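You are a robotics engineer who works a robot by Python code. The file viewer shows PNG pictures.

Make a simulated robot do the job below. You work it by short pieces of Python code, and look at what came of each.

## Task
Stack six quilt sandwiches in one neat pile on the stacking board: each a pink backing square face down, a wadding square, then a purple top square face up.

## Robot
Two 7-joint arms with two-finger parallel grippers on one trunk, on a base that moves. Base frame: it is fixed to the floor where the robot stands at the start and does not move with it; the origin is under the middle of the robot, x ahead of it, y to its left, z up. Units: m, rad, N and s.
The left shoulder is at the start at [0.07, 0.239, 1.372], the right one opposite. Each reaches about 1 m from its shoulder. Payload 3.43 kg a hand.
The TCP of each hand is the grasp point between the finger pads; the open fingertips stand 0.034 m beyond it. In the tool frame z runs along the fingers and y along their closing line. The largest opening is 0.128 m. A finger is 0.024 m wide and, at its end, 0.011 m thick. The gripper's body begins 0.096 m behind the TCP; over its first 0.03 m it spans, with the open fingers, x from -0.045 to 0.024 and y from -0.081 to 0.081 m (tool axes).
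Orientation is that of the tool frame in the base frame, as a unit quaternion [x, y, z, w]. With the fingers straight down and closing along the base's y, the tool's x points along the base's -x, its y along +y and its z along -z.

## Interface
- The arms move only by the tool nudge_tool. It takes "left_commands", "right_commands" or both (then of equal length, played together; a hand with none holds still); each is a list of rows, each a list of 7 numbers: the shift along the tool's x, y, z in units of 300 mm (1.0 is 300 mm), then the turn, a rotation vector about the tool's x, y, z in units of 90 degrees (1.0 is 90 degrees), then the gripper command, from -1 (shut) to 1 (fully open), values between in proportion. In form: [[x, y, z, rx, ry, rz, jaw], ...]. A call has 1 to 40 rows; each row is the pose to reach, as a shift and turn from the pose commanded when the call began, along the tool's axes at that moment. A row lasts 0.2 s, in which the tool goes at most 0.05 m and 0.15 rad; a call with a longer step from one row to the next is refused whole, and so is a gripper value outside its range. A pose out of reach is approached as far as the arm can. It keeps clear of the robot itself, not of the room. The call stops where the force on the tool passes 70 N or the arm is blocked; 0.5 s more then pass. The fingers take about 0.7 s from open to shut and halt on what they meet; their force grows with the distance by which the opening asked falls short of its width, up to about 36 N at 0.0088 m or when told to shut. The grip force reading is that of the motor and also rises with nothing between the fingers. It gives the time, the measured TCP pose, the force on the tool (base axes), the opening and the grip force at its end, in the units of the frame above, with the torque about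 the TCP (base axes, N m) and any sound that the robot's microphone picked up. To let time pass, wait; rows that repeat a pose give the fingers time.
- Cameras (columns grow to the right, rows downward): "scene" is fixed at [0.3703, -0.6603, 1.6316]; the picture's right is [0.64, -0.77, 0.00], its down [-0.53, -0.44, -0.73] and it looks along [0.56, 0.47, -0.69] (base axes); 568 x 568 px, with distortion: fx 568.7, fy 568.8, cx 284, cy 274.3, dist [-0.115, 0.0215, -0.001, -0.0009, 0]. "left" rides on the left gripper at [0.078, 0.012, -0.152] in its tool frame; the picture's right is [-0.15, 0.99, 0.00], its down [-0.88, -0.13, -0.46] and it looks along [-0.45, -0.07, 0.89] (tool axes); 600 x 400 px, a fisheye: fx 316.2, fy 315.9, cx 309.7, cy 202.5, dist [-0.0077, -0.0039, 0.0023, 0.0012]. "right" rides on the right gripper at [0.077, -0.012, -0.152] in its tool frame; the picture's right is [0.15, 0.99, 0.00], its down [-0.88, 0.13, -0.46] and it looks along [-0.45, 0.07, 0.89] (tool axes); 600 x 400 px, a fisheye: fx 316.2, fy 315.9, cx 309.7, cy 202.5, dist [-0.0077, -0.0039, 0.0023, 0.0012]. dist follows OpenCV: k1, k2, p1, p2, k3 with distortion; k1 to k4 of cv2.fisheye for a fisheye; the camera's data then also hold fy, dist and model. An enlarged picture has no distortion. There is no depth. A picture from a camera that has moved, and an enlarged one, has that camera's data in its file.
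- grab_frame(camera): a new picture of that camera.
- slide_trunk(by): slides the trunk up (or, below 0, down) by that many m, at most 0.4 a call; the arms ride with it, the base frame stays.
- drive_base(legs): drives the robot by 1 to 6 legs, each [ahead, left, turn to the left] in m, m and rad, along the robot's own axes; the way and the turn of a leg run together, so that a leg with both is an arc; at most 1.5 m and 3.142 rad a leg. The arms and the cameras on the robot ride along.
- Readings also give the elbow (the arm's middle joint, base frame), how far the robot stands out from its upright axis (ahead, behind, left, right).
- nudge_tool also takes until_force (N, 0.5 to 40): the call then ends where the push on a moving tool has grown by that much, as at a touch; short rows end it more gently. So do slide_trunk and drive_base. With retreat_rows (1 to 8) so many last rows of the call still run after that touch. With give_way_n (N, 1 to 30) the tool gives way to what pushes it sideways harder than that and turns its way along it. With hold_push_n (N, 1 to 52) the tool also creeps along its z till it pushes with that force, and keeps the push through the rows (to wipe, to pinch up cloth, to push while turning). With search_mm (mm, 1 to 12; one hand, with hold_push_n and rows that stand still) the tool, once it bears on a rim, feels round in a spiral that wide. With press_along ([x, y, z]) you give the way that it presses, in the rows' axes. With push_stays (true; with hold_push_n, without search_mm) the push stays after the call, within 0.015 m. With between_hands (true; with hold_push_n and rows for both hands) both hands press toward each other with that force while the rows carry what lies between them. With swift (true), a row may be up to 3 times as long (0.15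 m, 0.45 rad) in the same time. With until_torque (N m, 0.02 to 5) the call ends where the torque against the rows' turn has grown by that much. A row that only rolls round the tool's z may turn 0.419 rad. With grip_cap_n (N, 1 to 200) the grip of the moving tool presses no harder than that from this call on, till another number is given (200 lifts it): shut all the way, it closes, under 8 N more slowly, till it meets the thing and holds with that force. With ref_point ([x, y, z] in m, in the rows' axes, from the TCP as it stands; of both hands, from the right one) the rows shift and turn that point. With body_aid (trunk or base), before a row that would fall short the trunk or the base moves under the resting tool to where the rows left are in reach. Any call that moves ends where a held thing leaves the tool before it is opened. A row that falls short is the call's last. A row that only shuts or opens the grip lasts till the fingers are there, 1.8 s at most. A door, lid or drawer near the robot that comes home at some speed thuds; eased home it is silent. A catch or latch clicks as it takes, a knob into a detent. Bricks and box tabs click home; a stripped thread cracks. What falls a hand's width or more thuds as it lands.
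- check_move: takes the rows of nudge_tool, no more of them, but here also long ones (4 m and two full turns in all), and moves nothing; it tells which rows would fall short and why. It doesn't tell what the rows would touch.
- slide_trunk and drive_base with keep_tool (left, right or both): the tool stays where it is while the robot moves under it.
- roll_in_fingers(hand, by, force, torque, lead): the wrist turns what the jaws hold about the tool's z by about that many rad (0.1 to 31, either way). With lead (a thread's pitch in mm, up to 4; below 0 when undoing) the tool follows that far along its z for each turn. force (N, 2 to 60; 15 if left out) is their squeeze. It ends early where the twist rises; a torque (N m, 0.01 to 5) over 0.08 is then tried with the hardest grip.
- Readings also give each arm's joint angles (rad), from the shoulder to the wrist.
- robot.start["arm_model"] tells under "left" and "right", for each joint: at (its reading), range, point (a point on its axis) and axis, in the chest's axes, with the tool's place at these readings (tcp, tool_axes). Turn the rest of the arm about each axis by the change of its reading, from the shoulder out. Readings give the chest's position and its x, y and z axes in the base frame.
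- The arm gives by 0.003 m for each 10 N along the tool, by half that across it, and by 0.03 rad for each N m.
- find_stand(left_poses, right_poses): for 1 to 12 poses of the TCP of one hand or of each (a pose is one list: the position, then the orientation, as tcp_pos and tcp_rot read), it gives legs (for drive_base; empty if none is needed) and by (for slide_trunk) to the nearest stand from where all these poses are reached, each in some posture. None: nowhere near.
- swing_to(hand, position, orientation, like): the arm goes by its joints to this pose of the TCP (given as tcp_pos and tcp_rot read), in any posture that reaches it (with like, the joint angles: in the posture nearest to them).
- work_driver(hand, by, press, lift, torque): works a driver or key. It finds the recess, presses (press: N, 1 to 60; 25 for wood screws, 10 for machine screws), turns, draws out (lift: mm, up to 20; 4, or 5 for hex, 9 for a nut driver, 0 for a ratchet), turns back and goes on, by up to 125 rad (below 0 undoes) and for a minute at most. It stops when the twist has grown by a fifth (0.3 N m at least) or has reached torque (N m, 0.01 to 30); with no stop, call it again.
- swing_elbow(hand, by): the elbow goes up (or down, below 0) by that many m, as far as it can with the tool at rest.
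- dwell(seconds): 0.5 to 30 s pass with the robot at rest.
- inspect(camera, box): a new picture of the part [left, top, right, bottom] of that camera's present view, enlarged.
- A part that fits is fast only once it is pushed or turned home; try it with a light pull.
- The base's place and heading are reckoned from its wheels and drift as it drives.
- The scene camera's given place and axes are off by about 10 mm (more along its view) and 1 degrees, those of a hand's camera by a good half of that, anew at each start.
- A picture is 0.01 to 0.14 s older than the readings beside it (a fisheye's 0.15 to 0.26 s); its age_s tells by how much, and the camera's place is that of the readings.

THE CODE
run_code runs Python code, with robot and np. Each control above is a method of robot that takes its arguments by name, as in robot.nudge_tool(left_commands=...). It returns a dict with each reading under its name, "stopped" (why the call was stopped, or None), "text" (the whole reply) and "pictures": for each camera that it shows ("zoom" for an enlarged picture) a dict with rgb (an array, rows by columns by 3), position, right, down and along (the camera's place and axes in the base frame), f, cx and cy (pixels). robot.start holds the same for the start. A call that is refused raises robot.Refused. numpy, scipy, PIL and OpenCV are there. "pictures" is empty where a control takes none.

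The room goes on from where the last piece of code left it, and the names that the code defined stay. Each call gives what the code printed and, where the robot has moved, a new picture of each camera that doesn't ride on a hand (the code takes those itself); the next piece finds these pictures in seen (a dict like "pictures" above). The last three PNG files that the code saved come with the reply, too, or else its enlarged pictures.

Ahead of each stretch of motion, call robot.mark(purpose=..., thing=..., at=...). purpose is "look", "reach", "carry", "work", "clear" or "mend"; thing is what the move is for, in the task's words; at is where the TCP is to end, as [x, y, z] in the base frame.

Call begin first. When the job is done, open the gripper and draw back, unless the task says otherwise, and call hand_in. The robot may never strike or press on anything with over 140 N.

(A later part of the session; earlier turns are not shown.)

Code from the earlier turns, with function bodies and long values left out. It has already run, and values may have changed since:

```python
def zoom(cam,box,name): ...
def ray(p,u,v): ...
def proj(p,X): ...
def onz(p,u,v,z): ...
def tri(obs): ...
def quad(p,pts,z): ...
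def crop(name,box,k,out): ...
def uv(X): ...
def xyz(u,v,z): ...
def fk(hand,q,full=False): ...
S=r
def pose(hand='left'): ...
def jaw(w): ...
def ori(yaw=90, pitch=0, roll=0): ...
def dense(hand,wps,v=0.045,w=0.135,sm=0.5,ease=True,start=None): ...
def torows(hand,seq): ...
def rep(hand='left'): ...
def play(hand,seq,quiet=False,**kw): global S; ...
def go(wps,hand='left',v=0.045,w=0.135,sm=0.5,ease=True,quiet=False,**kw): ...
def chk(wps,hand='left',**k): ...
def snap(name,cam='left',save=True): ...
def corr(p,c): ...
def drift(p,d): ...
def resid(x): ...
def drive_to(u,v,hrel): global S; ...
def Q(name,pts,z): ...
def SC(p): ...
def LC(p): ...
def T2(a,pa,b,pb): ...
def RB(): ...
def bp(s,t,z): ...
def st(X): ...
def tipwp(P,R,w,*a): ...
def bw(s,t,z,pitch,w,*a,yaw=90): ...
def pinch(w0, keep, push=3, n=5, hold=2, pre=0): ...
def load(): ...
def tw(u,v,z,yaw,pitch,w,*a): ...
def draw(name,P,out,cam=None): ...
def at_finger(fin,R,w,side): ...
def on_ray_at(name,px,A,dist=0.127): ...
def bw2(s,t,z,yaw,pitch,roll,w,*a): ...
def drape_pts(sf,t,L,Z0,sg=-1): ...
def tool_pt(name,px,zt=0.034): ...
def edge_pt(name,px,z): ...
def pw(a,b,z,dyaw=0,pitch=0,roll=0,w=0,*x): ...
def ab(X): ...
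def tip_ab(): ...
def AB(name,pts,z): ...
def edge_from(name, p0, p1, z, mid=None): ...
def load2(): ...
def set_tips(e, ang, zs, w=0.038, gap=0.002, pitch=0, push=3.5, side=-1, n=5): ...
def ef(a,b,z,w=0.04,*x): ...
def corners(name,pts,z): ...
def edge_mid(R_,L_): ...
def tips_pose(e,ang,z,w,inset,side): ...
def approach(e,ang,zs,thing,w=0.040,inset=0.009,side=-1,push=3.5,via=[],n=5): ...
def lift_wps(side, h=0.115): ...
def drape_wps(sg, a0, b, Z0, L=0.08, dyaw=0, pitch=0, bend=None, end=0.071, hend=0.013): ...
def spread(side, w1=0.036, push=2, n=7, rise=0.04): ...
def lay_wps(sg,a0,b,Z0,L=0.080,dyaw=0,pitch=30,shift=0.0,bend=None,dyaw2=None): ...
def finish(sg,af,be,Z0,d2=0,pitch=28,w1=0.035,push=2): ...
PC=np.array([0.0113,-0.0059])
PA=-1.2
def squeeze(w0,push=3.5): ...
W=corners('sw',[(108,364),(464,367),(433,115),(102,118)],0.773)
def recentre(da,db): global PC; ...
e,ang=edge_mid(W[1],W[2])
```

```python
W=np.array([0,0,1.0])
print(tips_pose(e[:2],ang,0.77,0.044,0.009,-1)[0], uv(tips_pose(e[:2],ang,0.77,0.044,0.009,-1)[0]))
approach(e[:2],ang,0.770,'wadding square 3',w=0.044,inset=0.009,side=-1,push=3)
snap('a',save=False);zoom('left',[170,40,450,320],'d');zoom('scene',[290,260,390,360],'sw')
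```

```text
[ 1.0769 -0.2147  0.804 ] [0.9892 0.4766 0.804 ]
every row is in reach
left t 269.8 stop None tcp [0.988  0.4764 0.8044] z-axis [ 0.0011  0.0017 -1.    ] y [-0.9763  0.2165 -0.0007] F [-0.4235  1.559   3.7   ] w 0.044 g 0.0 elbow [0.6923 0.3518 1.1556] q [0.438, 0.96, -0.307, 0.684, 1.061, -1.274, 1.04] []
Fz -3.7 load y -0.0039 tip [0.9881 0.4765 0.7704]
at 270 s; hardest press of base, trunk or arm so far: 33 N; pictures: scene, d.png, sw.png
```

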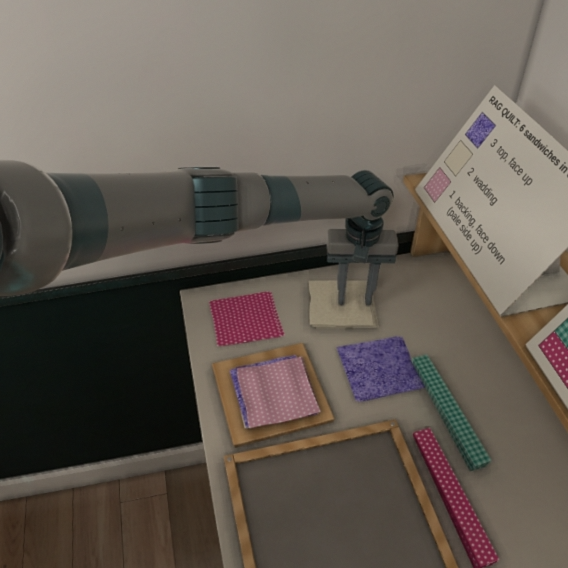

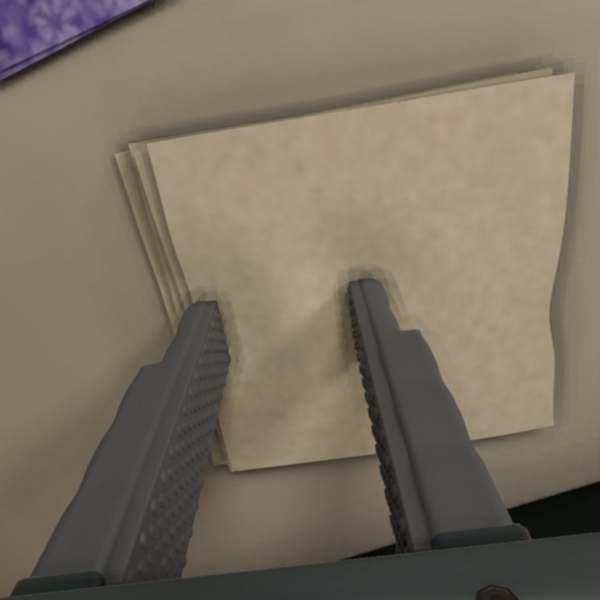

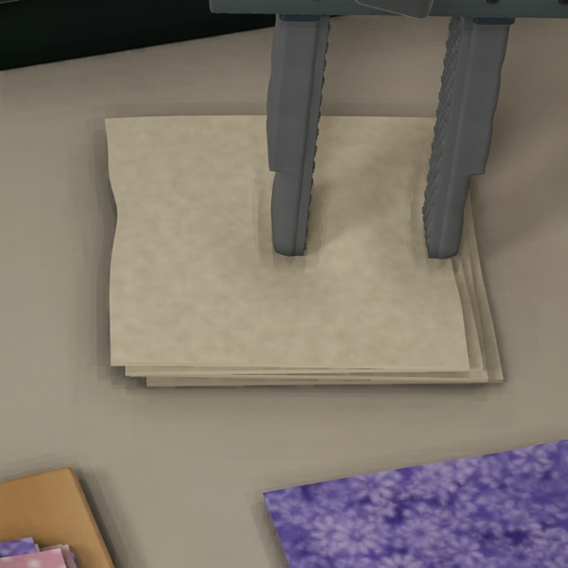

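```python
squeeze(0.044,3);print(S['left_width'])
snap('a',save=False);zoom('left',[170,40,450,320],'d');zoom('scene',[290,260,390,360],'sw')
```

```text
left t 271.8 stop None tcp [0.9884 0.4761 0.8044] z-axis [-0.0028 -0.0006 -1.    ] y [-0.9753  0.2209  0.0026] F [-1.2812  0.5371  3.8   ] w 0.0033 g 36.7 elbow [0.6968 0.3529 1.1541] q [0.443, 0.958, -0.307, 0.675, 1.059, -1.276, 1.031] []
Fz -3.8 load y 0.0008 tip [0.9883 0.4761 0.7704]
0.0033
at 272 s; hardest press of base, trunk or arm so far: 33 N; pictures: scene, d.png, sw.png
```

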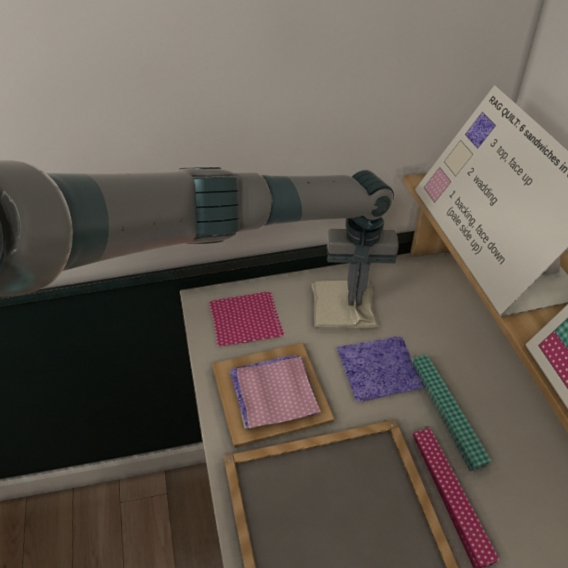

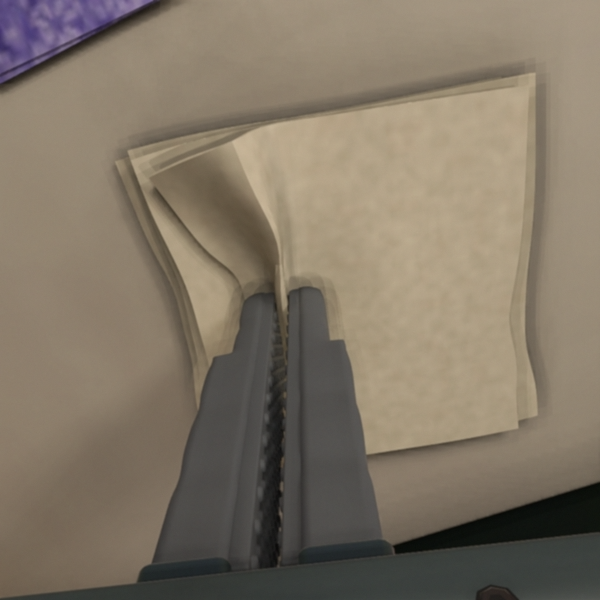

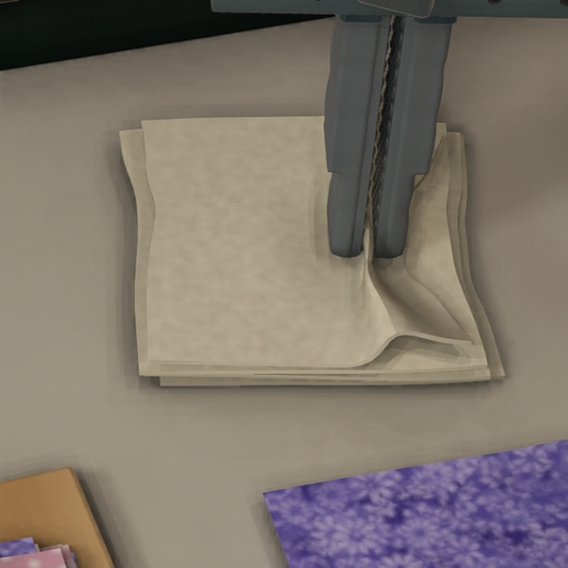

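```python
zoom('scene',[340,295,385,340],'s1');zoom('left',[215,90,325,200],'d')
```

```text
at 272 s; hardest press of base, trunk or arm so far: 33 N; pictures: s1.png, d.png
```

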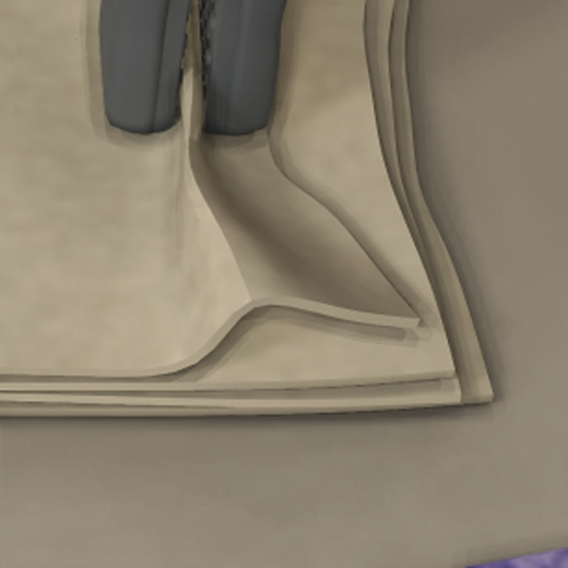

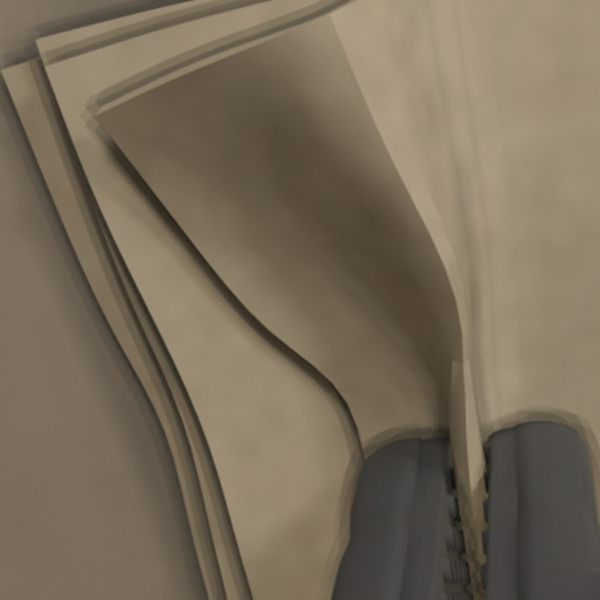

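```python
Z0=0.784
wps=lift_wps(-1,0.120)+[pw(-0.058,0,Z0+0.10,0)]
robot.mark(purpose='carry',thing='wadding square 3',at=list(pw(0.015,0,Z0,0)[0]))
chk(wps,v=0.038)
go(wps,v=0.038)
snap('a',save=False);zoom('scene',[195,290,325,420],'sh');zoom('left',[200,20,420,240],'h');zoom('scene',[290,260,390,360],'sw')
```

```text
every row is in reach
left t 275.5 stop None tcp [0.7273 0.2825 0.916 ] z-axis [ 0.0045  0.0002 -1.    ] y [-0.9979 -0.0648 -0.0045] F [-0.2396 -0.1805  0.2   ] w 0.0033 g 35.9 elbow [0.4278 0.4406 1.1905] q [-0.798, 0.976, 0.466, 2.224, 0.995, -1.501, 2.211] []
at 275 s; hardest press of base, trunk or arm so far: 33 N; pictures: scene, sh.png, h.png, sw.png
```

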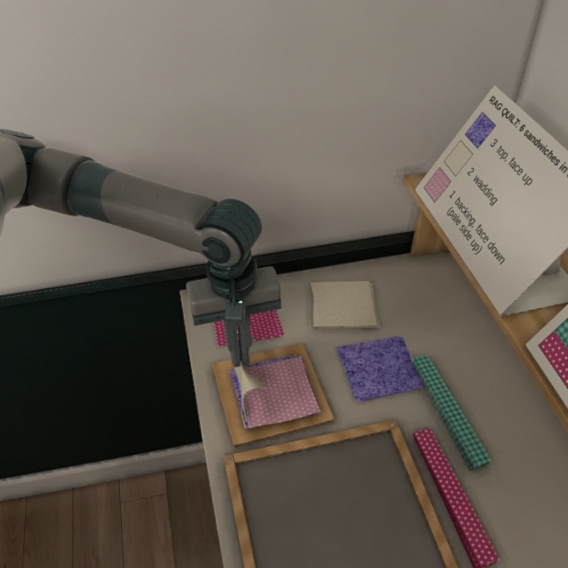

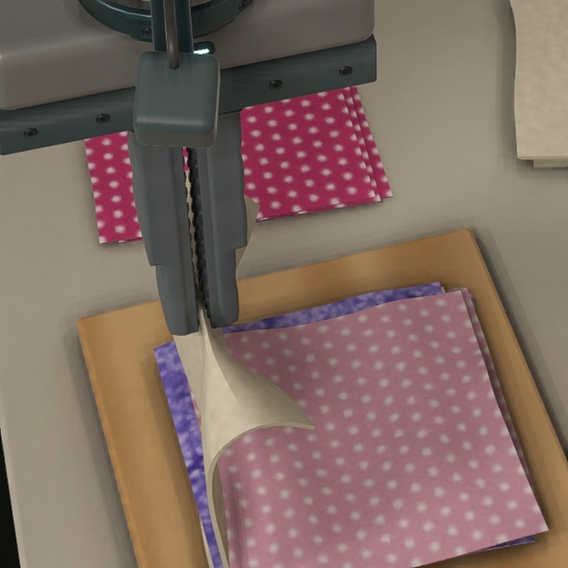

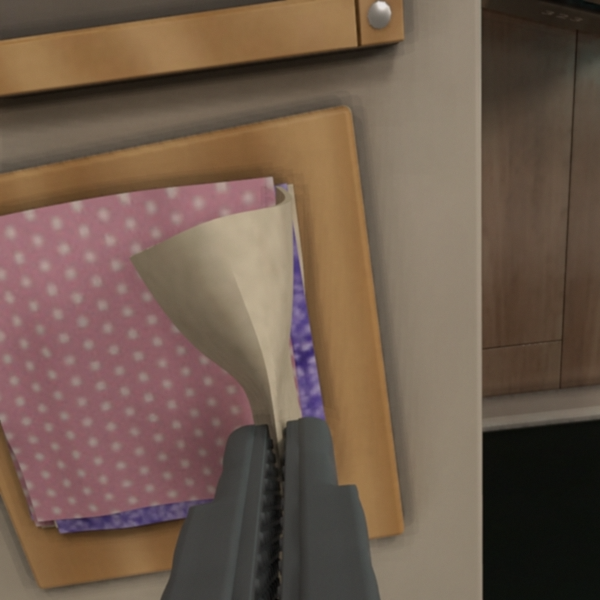

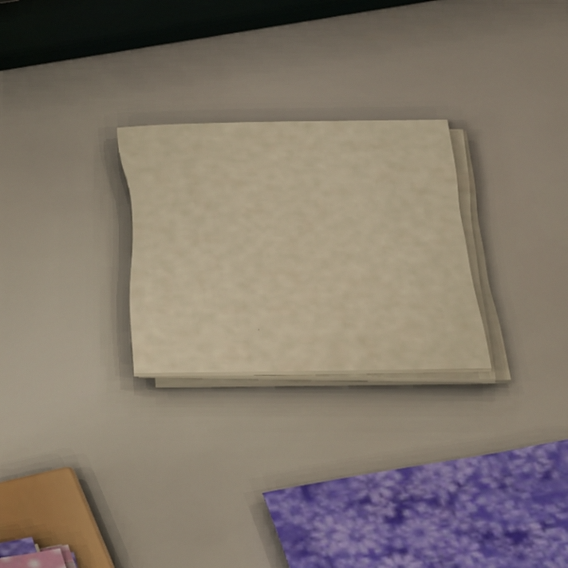

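```python
zoom('scene',[205,345,305,445],'sh2');zoom('left',[270,60,350,140],'h2')
```

```text
at 275 s; hardest press of base, trunk or arm so far: 33 N; pictures: sh2.png, h2.png
```

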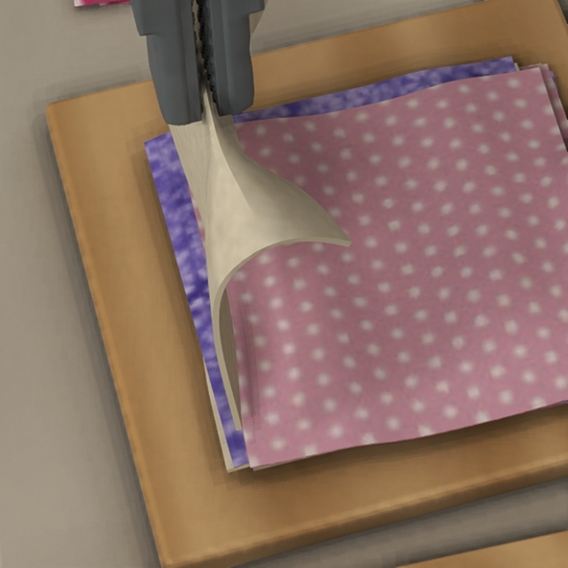

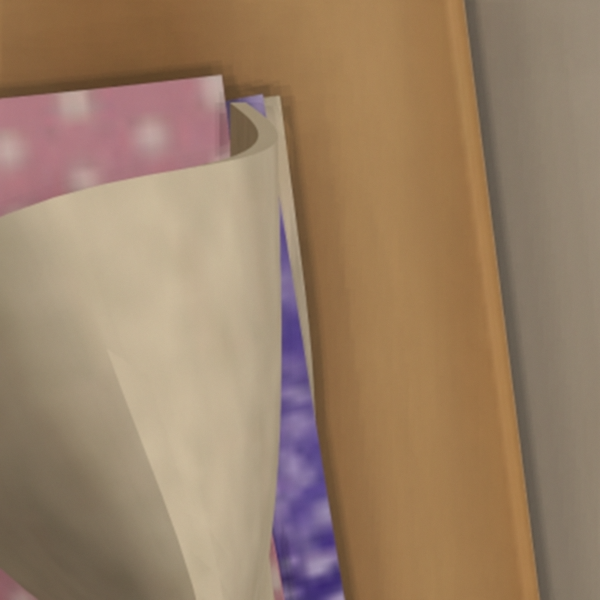

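```python
print(ab(st(T2('sh2',(237,429),'h2',(233,103)))));print(ab(st(T2('sh2',(350,242),'h',(133,258)))));print(tip_ab())
```

```text
[0.7265 0.2189 0.8042] [0.0013, 0.0013]
[-0.0641 -0.063   0.8042]
[0.763  0.2284 0.8755] [0.0005, 0.0005]
[-0.027  -0.0561  0.8755]
[-0.0588  0.0003  0.882 ]
at 275 s; hardest press of base, trunk or arm so far: 33 N; pictures: none, as the robot has not moved
```

```python
Z0=0.784
w1,w2=lay_wps(+1,-0.058,0.000,Z0,L=0.078,pitch=28,shift=0.0)
go(w1,sm=0.35)
snap('a',save=False);zoom('scene',[205,320,335,450],'sd');zoom('left',[170,0,450,280],'d');print(tip_ab())
```

```text
left t 277.8 stop None tcp [0.7824 0.2853 0.8356] z-axis [ 0.4627  0.0331 -0.8859] y [-0.8835 -0.065  -0.4638] F [ 0.7407 -0.3183  0.5   ] w 0.0033 g 35.7 elbow [0.3566 0.3784 1.1163] q [-0.752, 0.702, 0.332, 2.107, 0.494, -1.004, 2.117] []
[ 0.0119 -0.0006  0.8055]
at 278 s; hardest press of base, trunk or arm so far: 33 N; pictures: scene, sd.png, d.png
```

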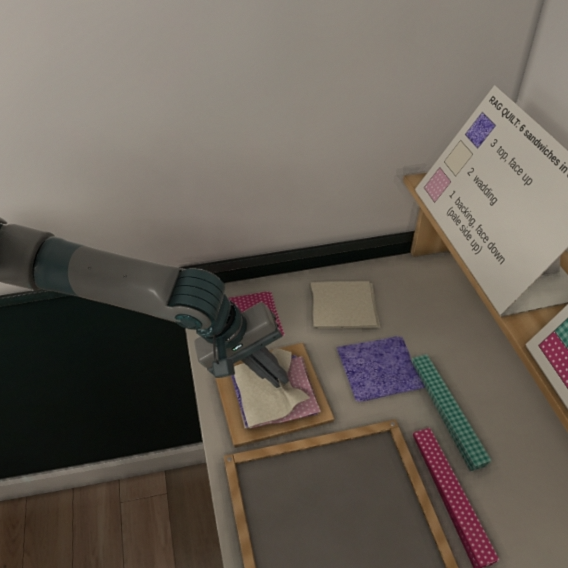

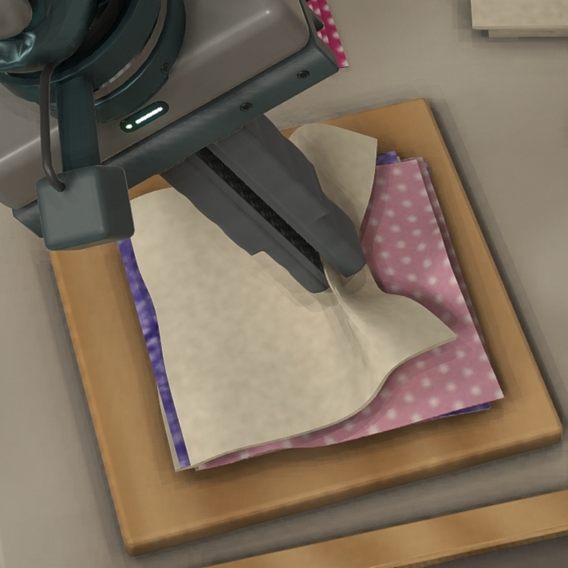

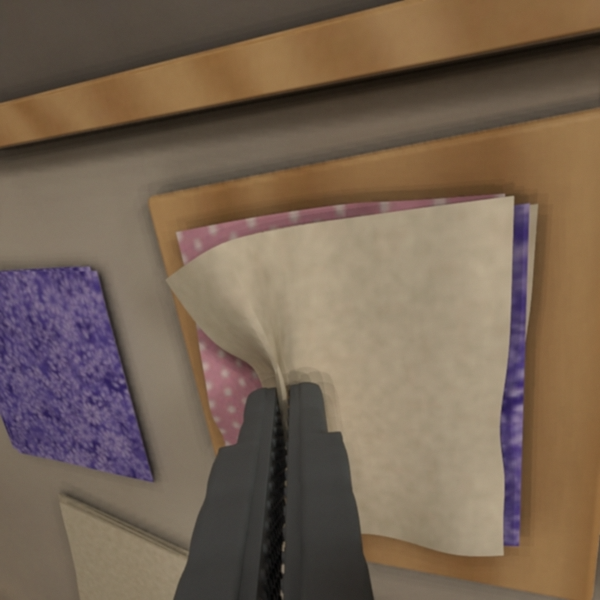

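```python
def release(side,w1=0.036,n=4,dz=-0.003):
    p,R=pose();w0=S['left_width'];fin=p+R.apply([0,side*w0/2,0.034])
    play('left',[at_finger(fin+np.array([0,0,dz*k/n]),R,w0+(w1-w0)*k/n,side) for k in range(1,n+1)],quiet=True)
robot.mark(purpose='clear',thing='wadding square 3',at=list(pw(0.03,0,Z0+0.05,0,15)[0]))
release(+1)
snap('a',save=False);zoom('scene',[205,320,335,450],'sd');zoom('left',[170,0,450,280],'d');print(tip_ab())
```

```text
[0.027  0.0002 0.8108]
at 279 s; hardest press of base, trunk or arm so far: 33 N; pictures: scene, sd.png, d.png
```

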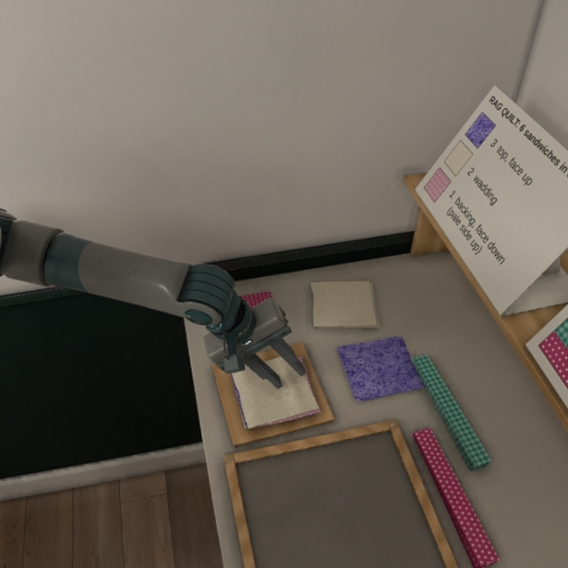

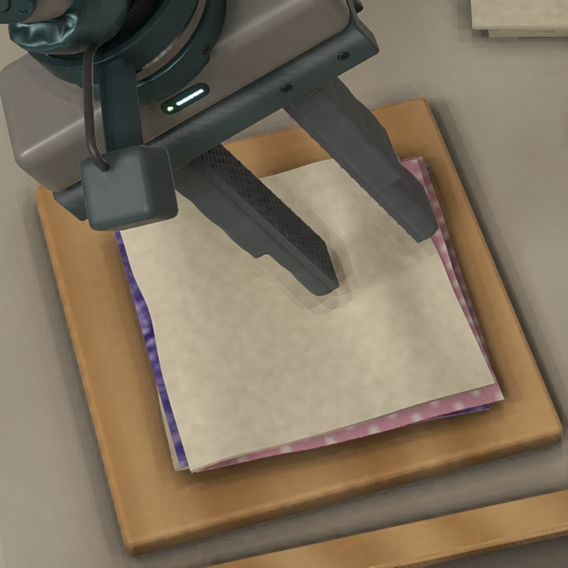

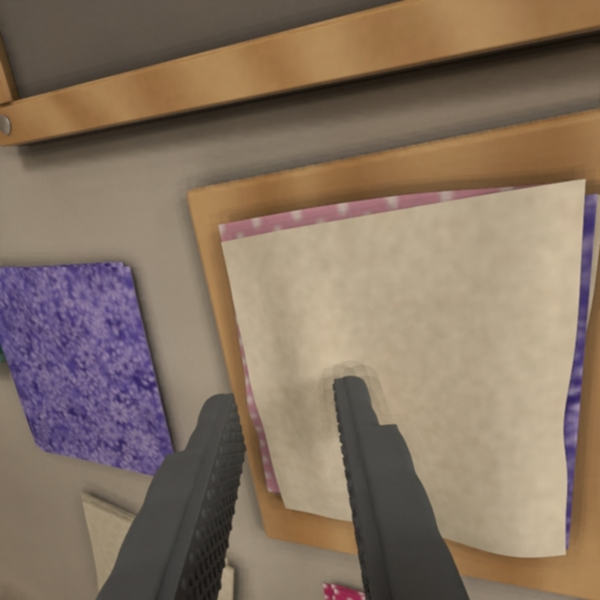

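```python
AB('sd',[(190,471),(498,384)],0.788);AB('d',[(223,241),(585,180),(566,555),(286,509)],0.788)
zoom('scene',[330,320,430,420],'sp');zoom('left',[120,90,280,250],'p')
```

```text
sd [[-0.0643, -0.0676, 0.788], [0.0632, -0.0621, 0.788]]
d [[0.0615, -0.0604, 0.788], [-0.0644, -0.0668, 0.788], [-0.0698, 0.0637, 0.788], [0.055, 0.0663, 0.788]]
at 279 s; hardest press of base, trunk or arm so far: 33 N; pictures: sp.png, p.png
```

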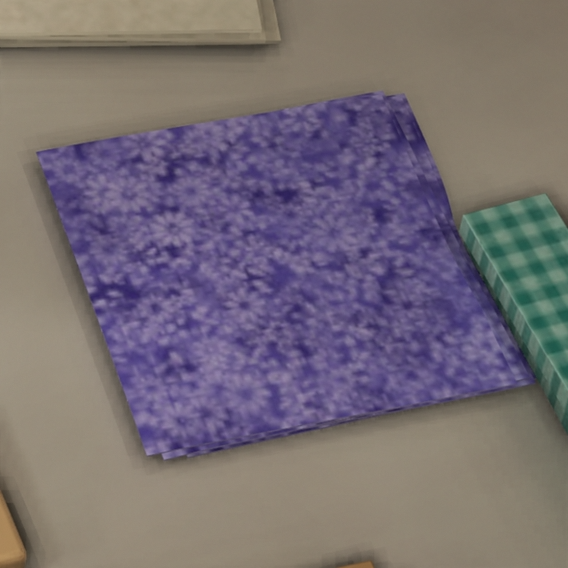

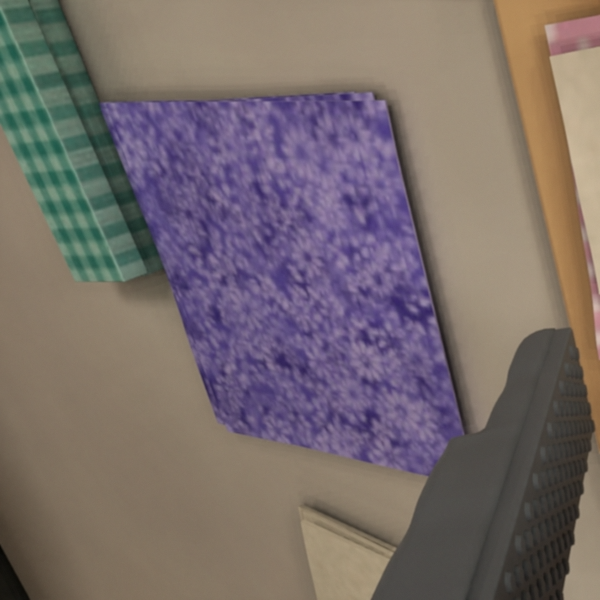

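```python
Q=corners('sp',[(146,455),(37,152),(382,93)],0.766)
zoom('scene',[385,330,435,400],'sp2')
```

```text
[[0.9256, 0.2442, 0.766], [0.9243, 0.3713, 0.766], [1.0517, 0.3727, 0.766]] [0.1801, 0.1271, 0.1274]
at 279 s; hardest press of base, trunk or arm so far: 33 N; pictures: sp2.png
```

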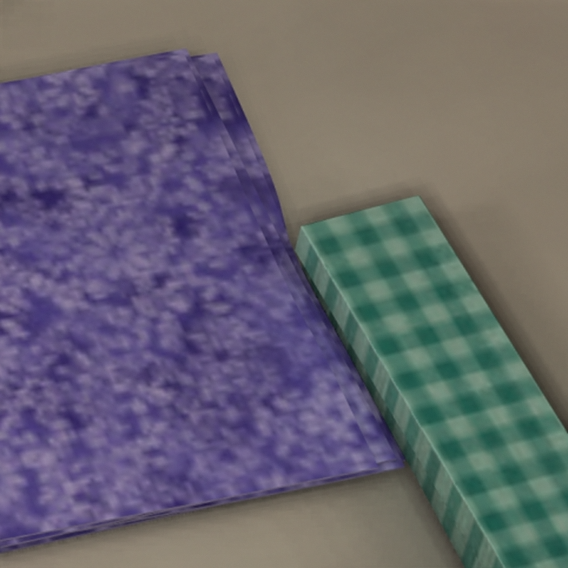

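```python
Q2=corners('sp2',[(381,469),(187,51),(404,466),(217,54)],0.766)
corners('sp2',[(294,252),(404,466)],0.763)
for z in (0.775,0.78,0.785): corners('sp2',[(301,227),(418,197)],z)
```

```text
[[1.053, 0.2458, 0.766], [1.0522, 0.373, 0.766], [1.0584, 0.2455, 0.766], [1.0592, 0.3705, 0.766]] [0.1249, 0.1272, 0.1276, 0.125]
[[1.0571, 0.3106, 0.763], [1.0597, 0.2474, 0.763]] [0.0633, 0.0633]
[[1.0562, 0.3089, 0.775], [1.0869, 0.3118, 0.775]] [0.0308, 0.0308]
[[1.054, 0.3053, 0.78], [1.0845, 0.3083, 0.78]] [0.0306, 0.0306]
[[1.0519, 0.3018, 0.785], [1.0822, 0.3047, 0.785]] [0.0304, 0.0304]
at 279 s; hardest press of base, trunk or arm so far: 33 N; pictures: none, as the robot has not moved
```

```python
e,ang=edge_mid(Q2[0],Q2[1]);print(e,ang)
p,R=pose();tip=uv(p+R.apply([0,0,0.034]))
via=[tw(tip[0]+0.05,tip[1]+0.005,0.835,90+ang,18,0.040)]
approach(e[:2],ang,0.764,'purple top square 3',w=0.040,inset=0.012,side=-1,push=3.5,via=via)
snap('a',save=False);zoom('left',[170,40,450,320],'d');zoom('scene',[340,320,440,420],'sp');zoom('scene',[205,320,335,450],'sd')
```

```text
[1.0526 0.3094 0.766 ] 0.3440183998498425
every row is in reach
left t 282.8 stop None tcp [1.0176 0.3083 0.7979] z-axis [ 0.  0. -1.] y [-1.     -0.0067  0.    ] F [-1.36   -0.0231  3.3   ] w 0.0397 g 0.1 elbow [0.6833 0.3144 1.107 ] q [0.374, 0.822, -0.283, 1.087, 0.871, -1.415, 1.67] []
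Fz -3.3 load y -0.0 tip [1.0176 0.3083 0.7639]
at 283 s; hardest press of base, trunk or arm so far: 33 N; pictures: scene, d.png, sp.png, sd.png
```

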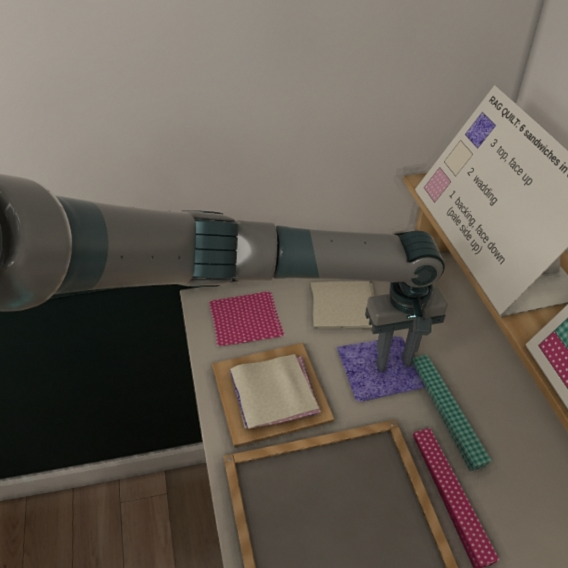

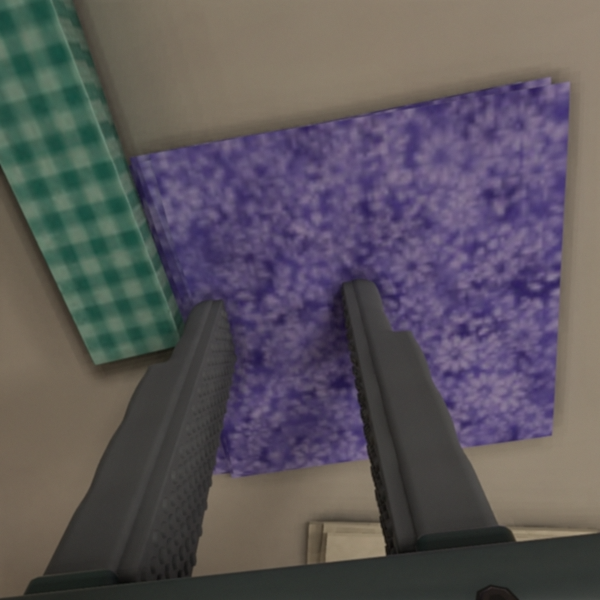

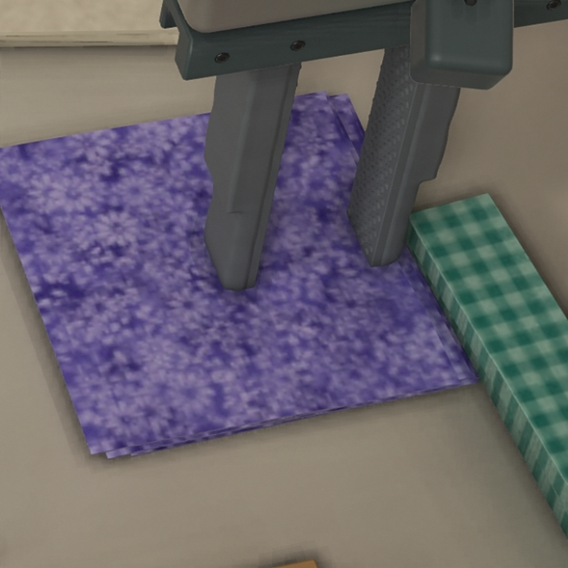

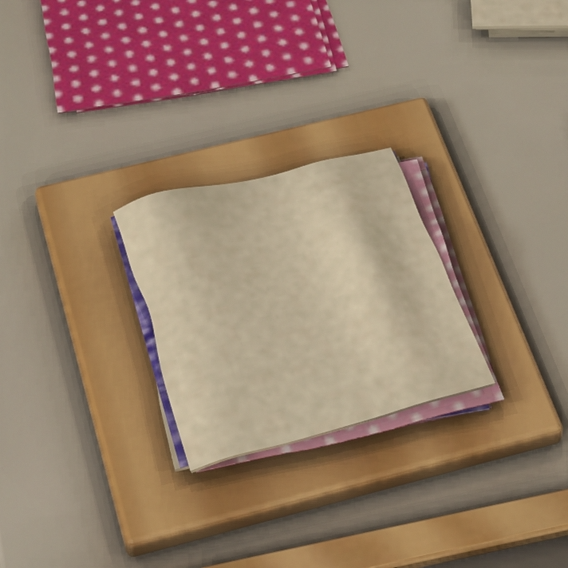

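```python
AB('sd',[(190,471),(498,384),(392,148),(113,211)],0.788)
squeeze(0.040,3.5);print(S['left_width'])
snap('a',save=False);zoom('left',[170,40,450,320],'d');zoom('scene',[340,320,440,420],'sp')
```

```text
sd [[-0.0643, -0.0676, 0.788], [0.0632, -0.0621, 0.788], [0.0556, 0.0637, 0.788], [-0.0683, 0.0627, 0.788]]
left t 284.8 stop None tcp [1.0179 0.3082 0.7978] z-axis [-0.0018  0.0009 -1.    ] y [-1.     -0.0067  0.0018] F [-0.3206  0.2593  3.4   ] w 0.0021 g 36.1 elbow [0.685  0.3138 1.1061] q [0.375, 0.82, -0.283, 1.086, 0.869, -1.417, 1.669] []
Fz -3.4 load y 0.0009 tip [1.0179 0.3082 0.7638]
0.0021
at 285 s; hardest press of base, trunk or arm so far: 33 N; pictures: scene, d.png, sp.png
```

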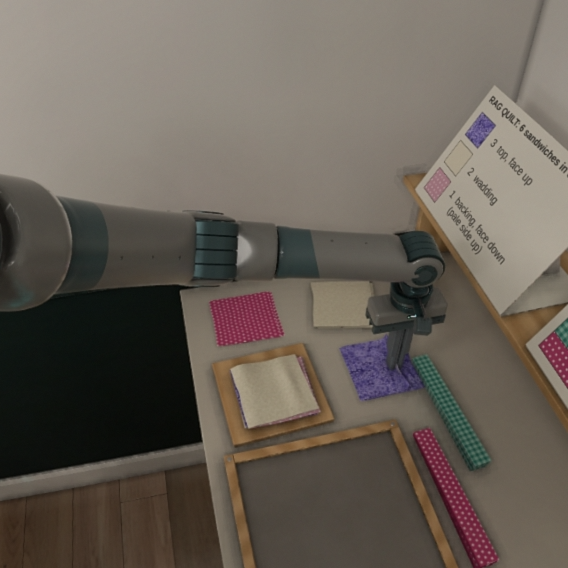

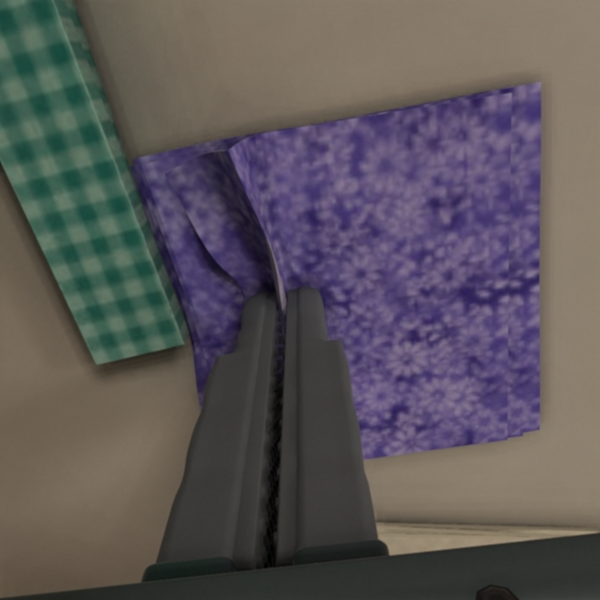

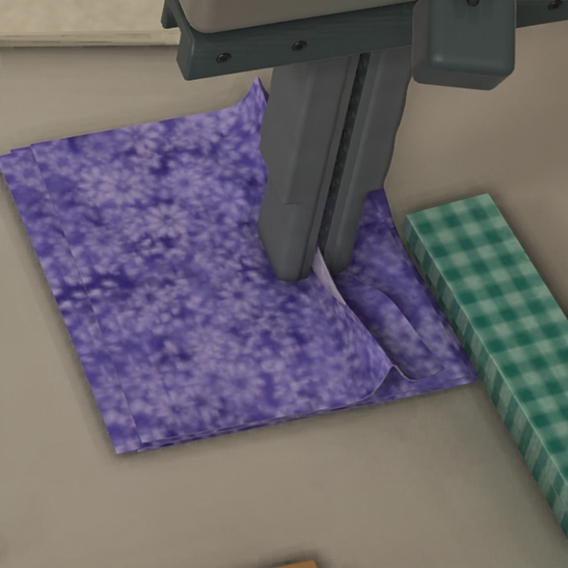

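```python
Z0=0.787
wps=lift_wps(-1,0.125)+[pw(-0.056,0,Z0+0.10,0)]
robot.mark(purpose='carry',thing='purple top square 3',at=list(pw(0.015,0,Z0,0)[0]))
chk(wps,v=0.038)
go(wps,v=0.038)
snap('a',save=False);zoom('scene',[205,335,305,435],'sh');zoom('left',[250,50,370,170],'h');zoom('scene',[330,320,430,420],'sp')
```

```text
every row is in reach
left t 288.1 stop None tcp [0.7313 0.2862 0.9201] z-axis [ 0.0096  0.0066 -0.9999] y [-0.998  -0.0631 -0.01  ] F [-0.0799 -0.0602  0.1   ] w 0.0021 g 35.9 elbow [0.4241 0.43   1.1733] q [-0.75, 0.932, 0.482, 2.218, 0.981, -1.564, 2.169] []
at 288 s; hardest press of base, trunk or arm so far: 33 N; pictures: scene, sh.png, h.png, sp.png
```

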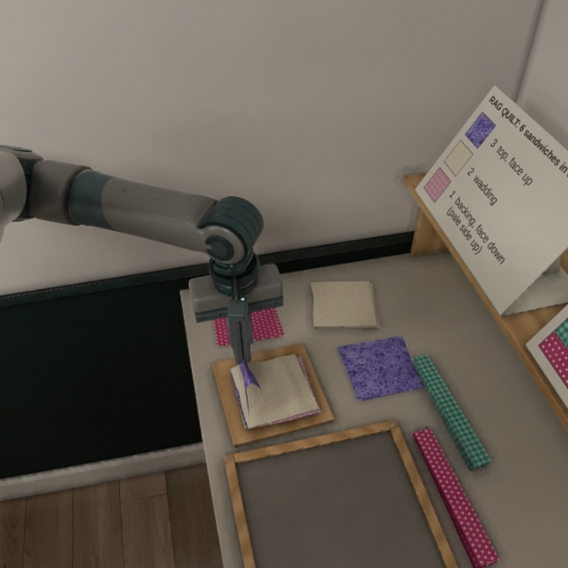

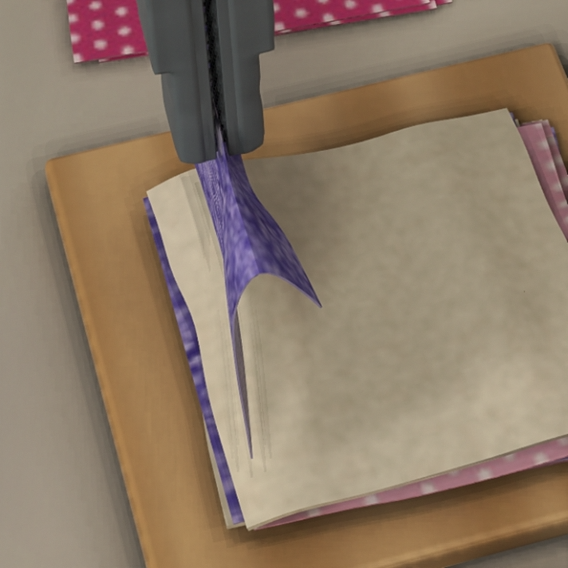

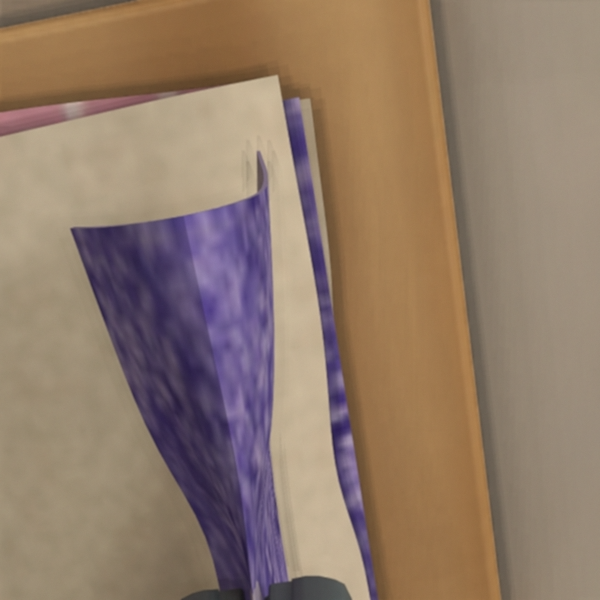

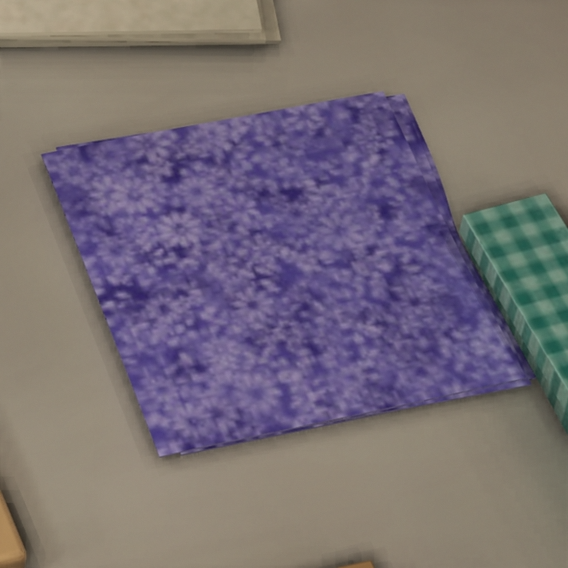

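```python
print(ab(st(T2('sh',(252,462),'h',(260,150)))));print(ab(st(T2('sh',(322,307),'h',(71,228)))));print(tip_ab())
```

```text
[0.7314 0.2263 0.804 ] [0.0006, 0.0006]
[-0.0586 -0.056   0.804 ]
[0.755  0.2285 0.8736] [0.0007, 0.0007]
[-0.035  -0.0554  0.8736]
[-0.0544  0.004   0.8861]
at 288 s; hardest press of base, trunk or arm so far: 33 N; pictures: none, as the robot has not moved
```

```python
Z0=0.787
w1,w2=lay_wps(+1,-0.0555,-0.002,Z0,L=0.081,pitch=28,shift=0.004)
go(w1,sm=0.35)
snap('a',save=False);zoom('scene',[205,320,335,450],'sd');zoom('left',[170,0,450,280],'d');print(tip_ab())
```

```text
left t 291.1 stop None tcp [0.7832 0.2813 0.8373] z-axis [ 0.462   0.0263 -0.8865] y [-0.8842 -0.0639 -0.4627] F [ 0.419  0.441 -0.6  ] w 0.0021 g 35.9 elbow [0.3526 0.3717 1.1043] q [-0.726, 0.667, 0.351, 2.103, 0.515, -1.03, 2.059] []
[ 0.0125 -0.0048  0.8072]
at 291 s; hardest press of base, trunk or arm so far: 33 N; pictures: scene, sd.png, d.png
```

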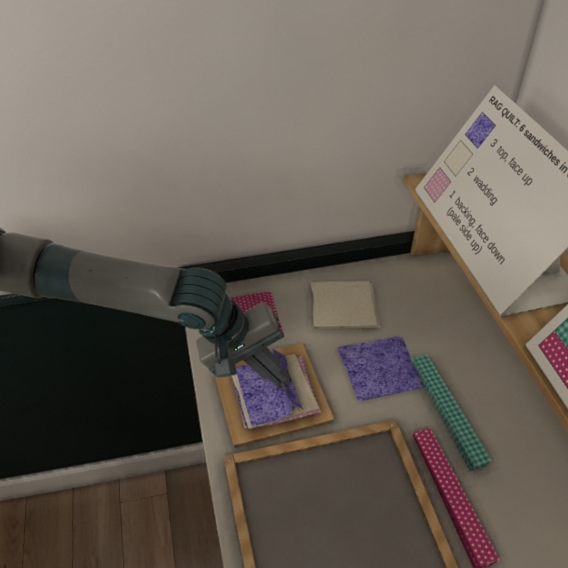

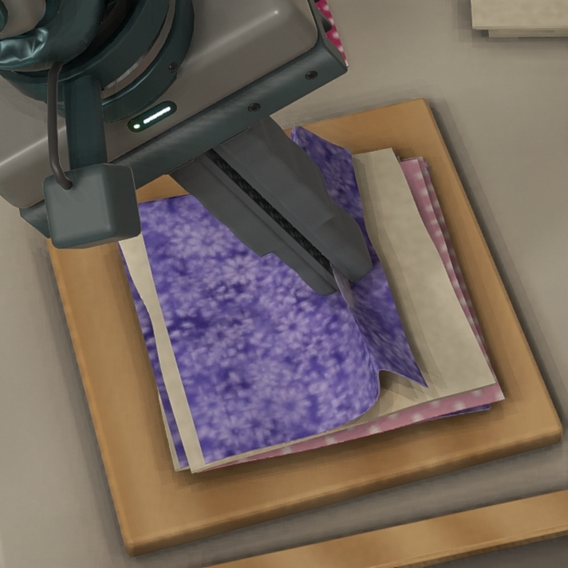

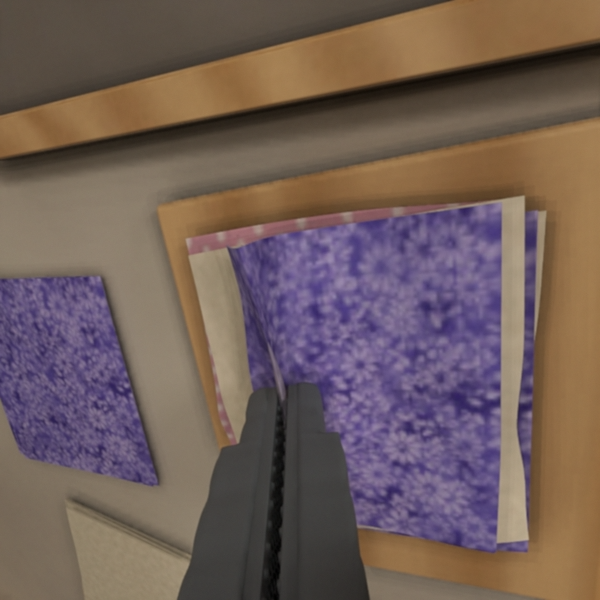

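```python
AB('sd',[(206,464)],0.789);AB('d',[(501,203),(496,552)],0.789)
finish(+1,0.0175,-0.003,0.787)
```

```text
sd [[-0.0577, -0.0669, 0.789]]
d [[-0.0566, -0.0659, 0.789], [-0.0578, 0.0628, 0.789]]
Fz -2.6 load y -0.0032 tip [0.8064 0.2849 0.7857]
[ 0.0201 -0.0027  0.7857]
at 294 s; hardest press of base, trunk or arm so far: 33 N; pictures: scene, sfa.png
```

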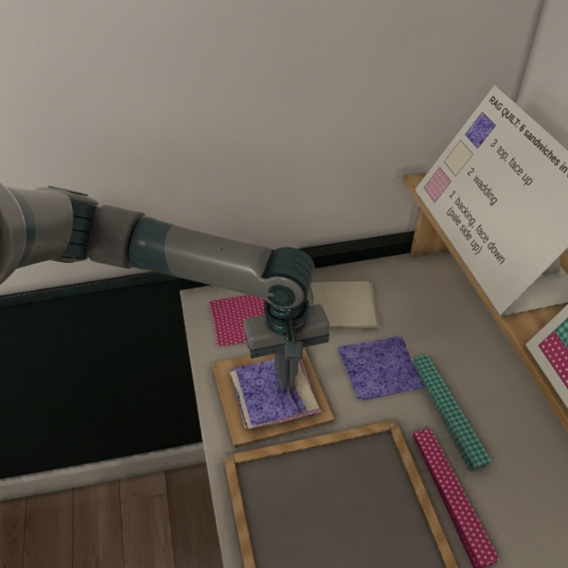

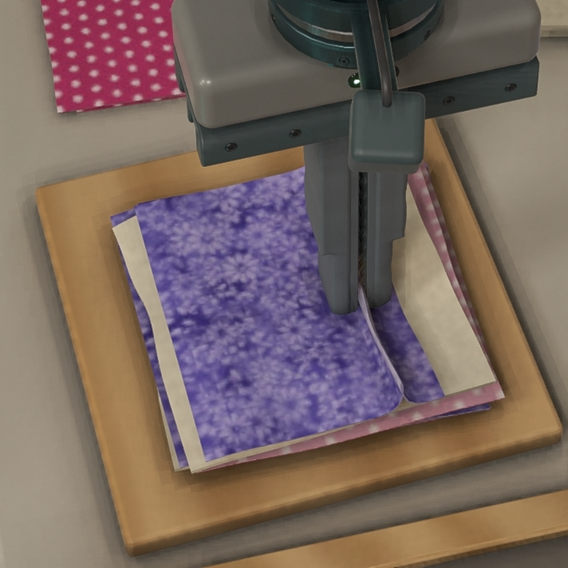

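```python
spread(+1,0.036)
p,R=pose()
robot.mark(purpose='clear',thing='purple top square 3',at=list(p+[0,0,0.04]))
go([(p+[0,0,0.04],R,0.038,0.025)],sm=0.3,quiet=True)
snap('a',save=False);zoom('scene',[205,320,335,450],'sd');zoom('left',[170,0,510,340],'d');zoom('scene',[200,270,300,370],'sk')
```

```text
Fz -1.6 load y 0.0437 tip [0.8206 0.2858 0.7858]
at 297 s; hardest press of base, trunk or arm so far: 33 N; pictures: scene, sd.png, d.png, sk.png
```

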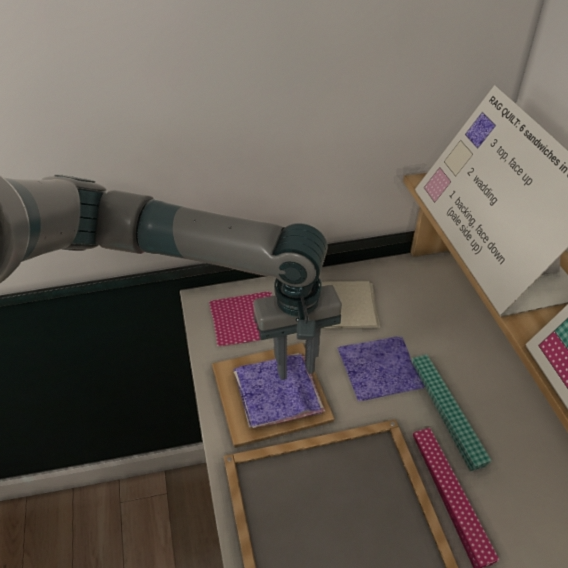

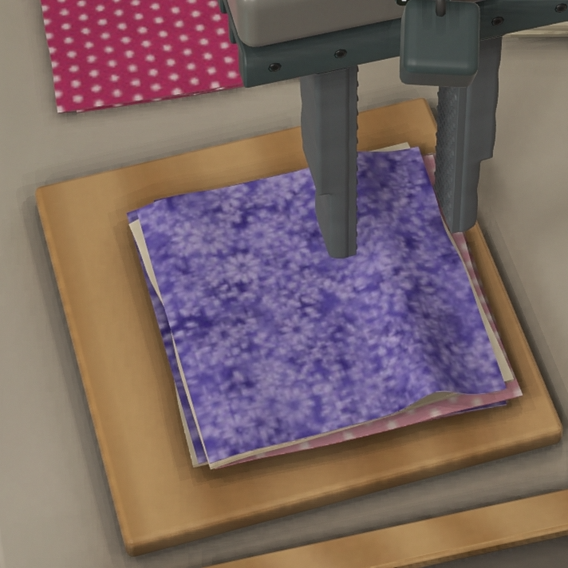

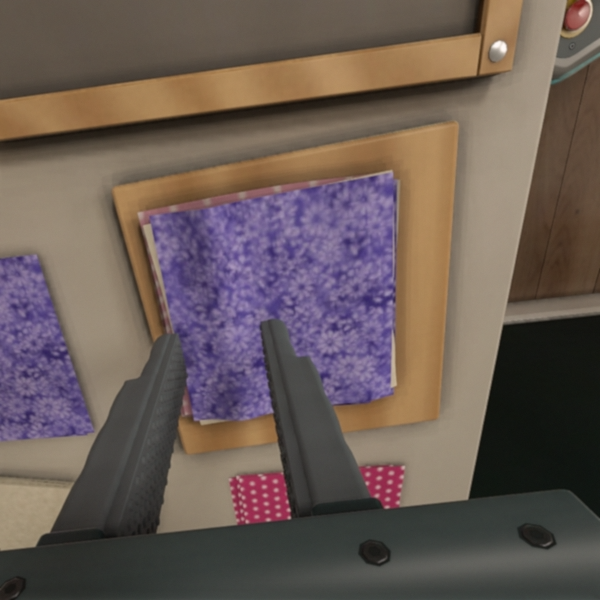

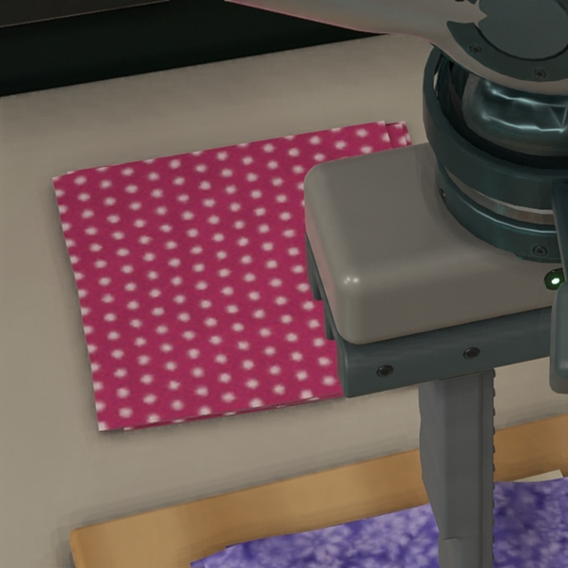

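```python
AB('sd',[(212,462),(508,389),(419,147),(137,212)],0.789)
AB('sd',[(210,468),(516,380),(408,143),(129,225)],0.787)
AB('sd',[(523,395),(128,212),(198,464)],0.783)
K=corners('sk',[(99,430),(53,178),(385,122),(406,123)],0.765)
zoom('left',[280,230,440,390],'k')
```

```text
sd [[-0.0553, -0.0667, 0.789], [0.066, -0.066, 0.789], [0.0668, 0.0604, 0.789], [-0.0587, 0.0587, 0.789]]
sd [[-0.0564, -0.0678, 0.787], [0.0709, -0.0616, 0.787], [0.0633, 0.0653, 0.787], [-0.0631, 0.0545, 0.787]]
sd [[0.0724, -0.0666, 0.783], [-0.0618, 0.0643, 0.783], [-0.0602, -0.0625, 0.783]]
[[0.6972, 0.4217, 0.765], [0.6944, 0.5446, 0.765], [0.8205, 0.5487, 0.765], [0.8281, 0.5466, 0.765]] [0.1809, 0.1229, 0.1261, 0.008]
at 297 s; hardest press of base, trunk or arm so far: 33 N; pictures: k.png
```

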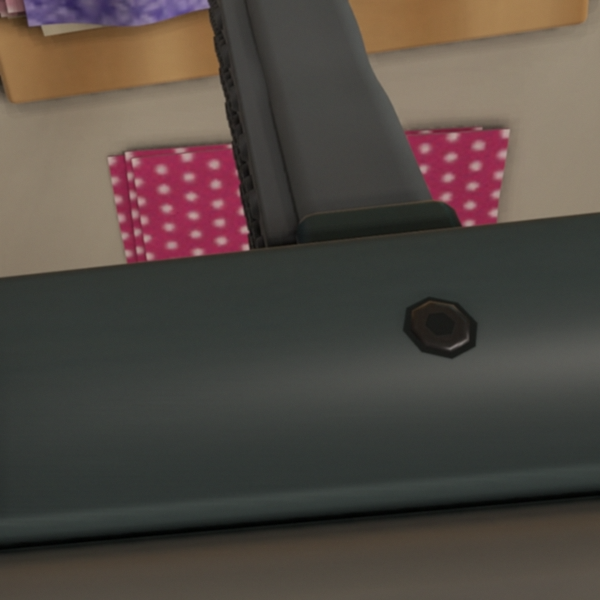

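```python
recentre(0.005,-0.002)
K2=corners('k',[(131,152),(510,129),(124,151),(108,156)],0.765)
eR=np.array([K[2][0]+(K[0][0]-K[1][0]),K[2][1]-0.126,0.765]);print(eR)
e,ang=edge_mid((K2[0]+eR)/2,K[2]);print(e,ang)
```

```text
[ 0.0112 -0.0099]
[[0.8252, 0.4206, 0.765], [0.6985, 0.4209, 0.765], [0.8275, 0.42, 0.765], [0.8331, 0.4217, 0.765]] [0.008, 0.1266, 0.1289, 0.0058]
[0.8233 0.4227 0.765 ]
[0.8223 0.4852 0.765 ] 1.6945245293438895
at 297 s; hardest press of base, trunk or arm so far: 33 N; pictures: none, as the robot has not moved
```

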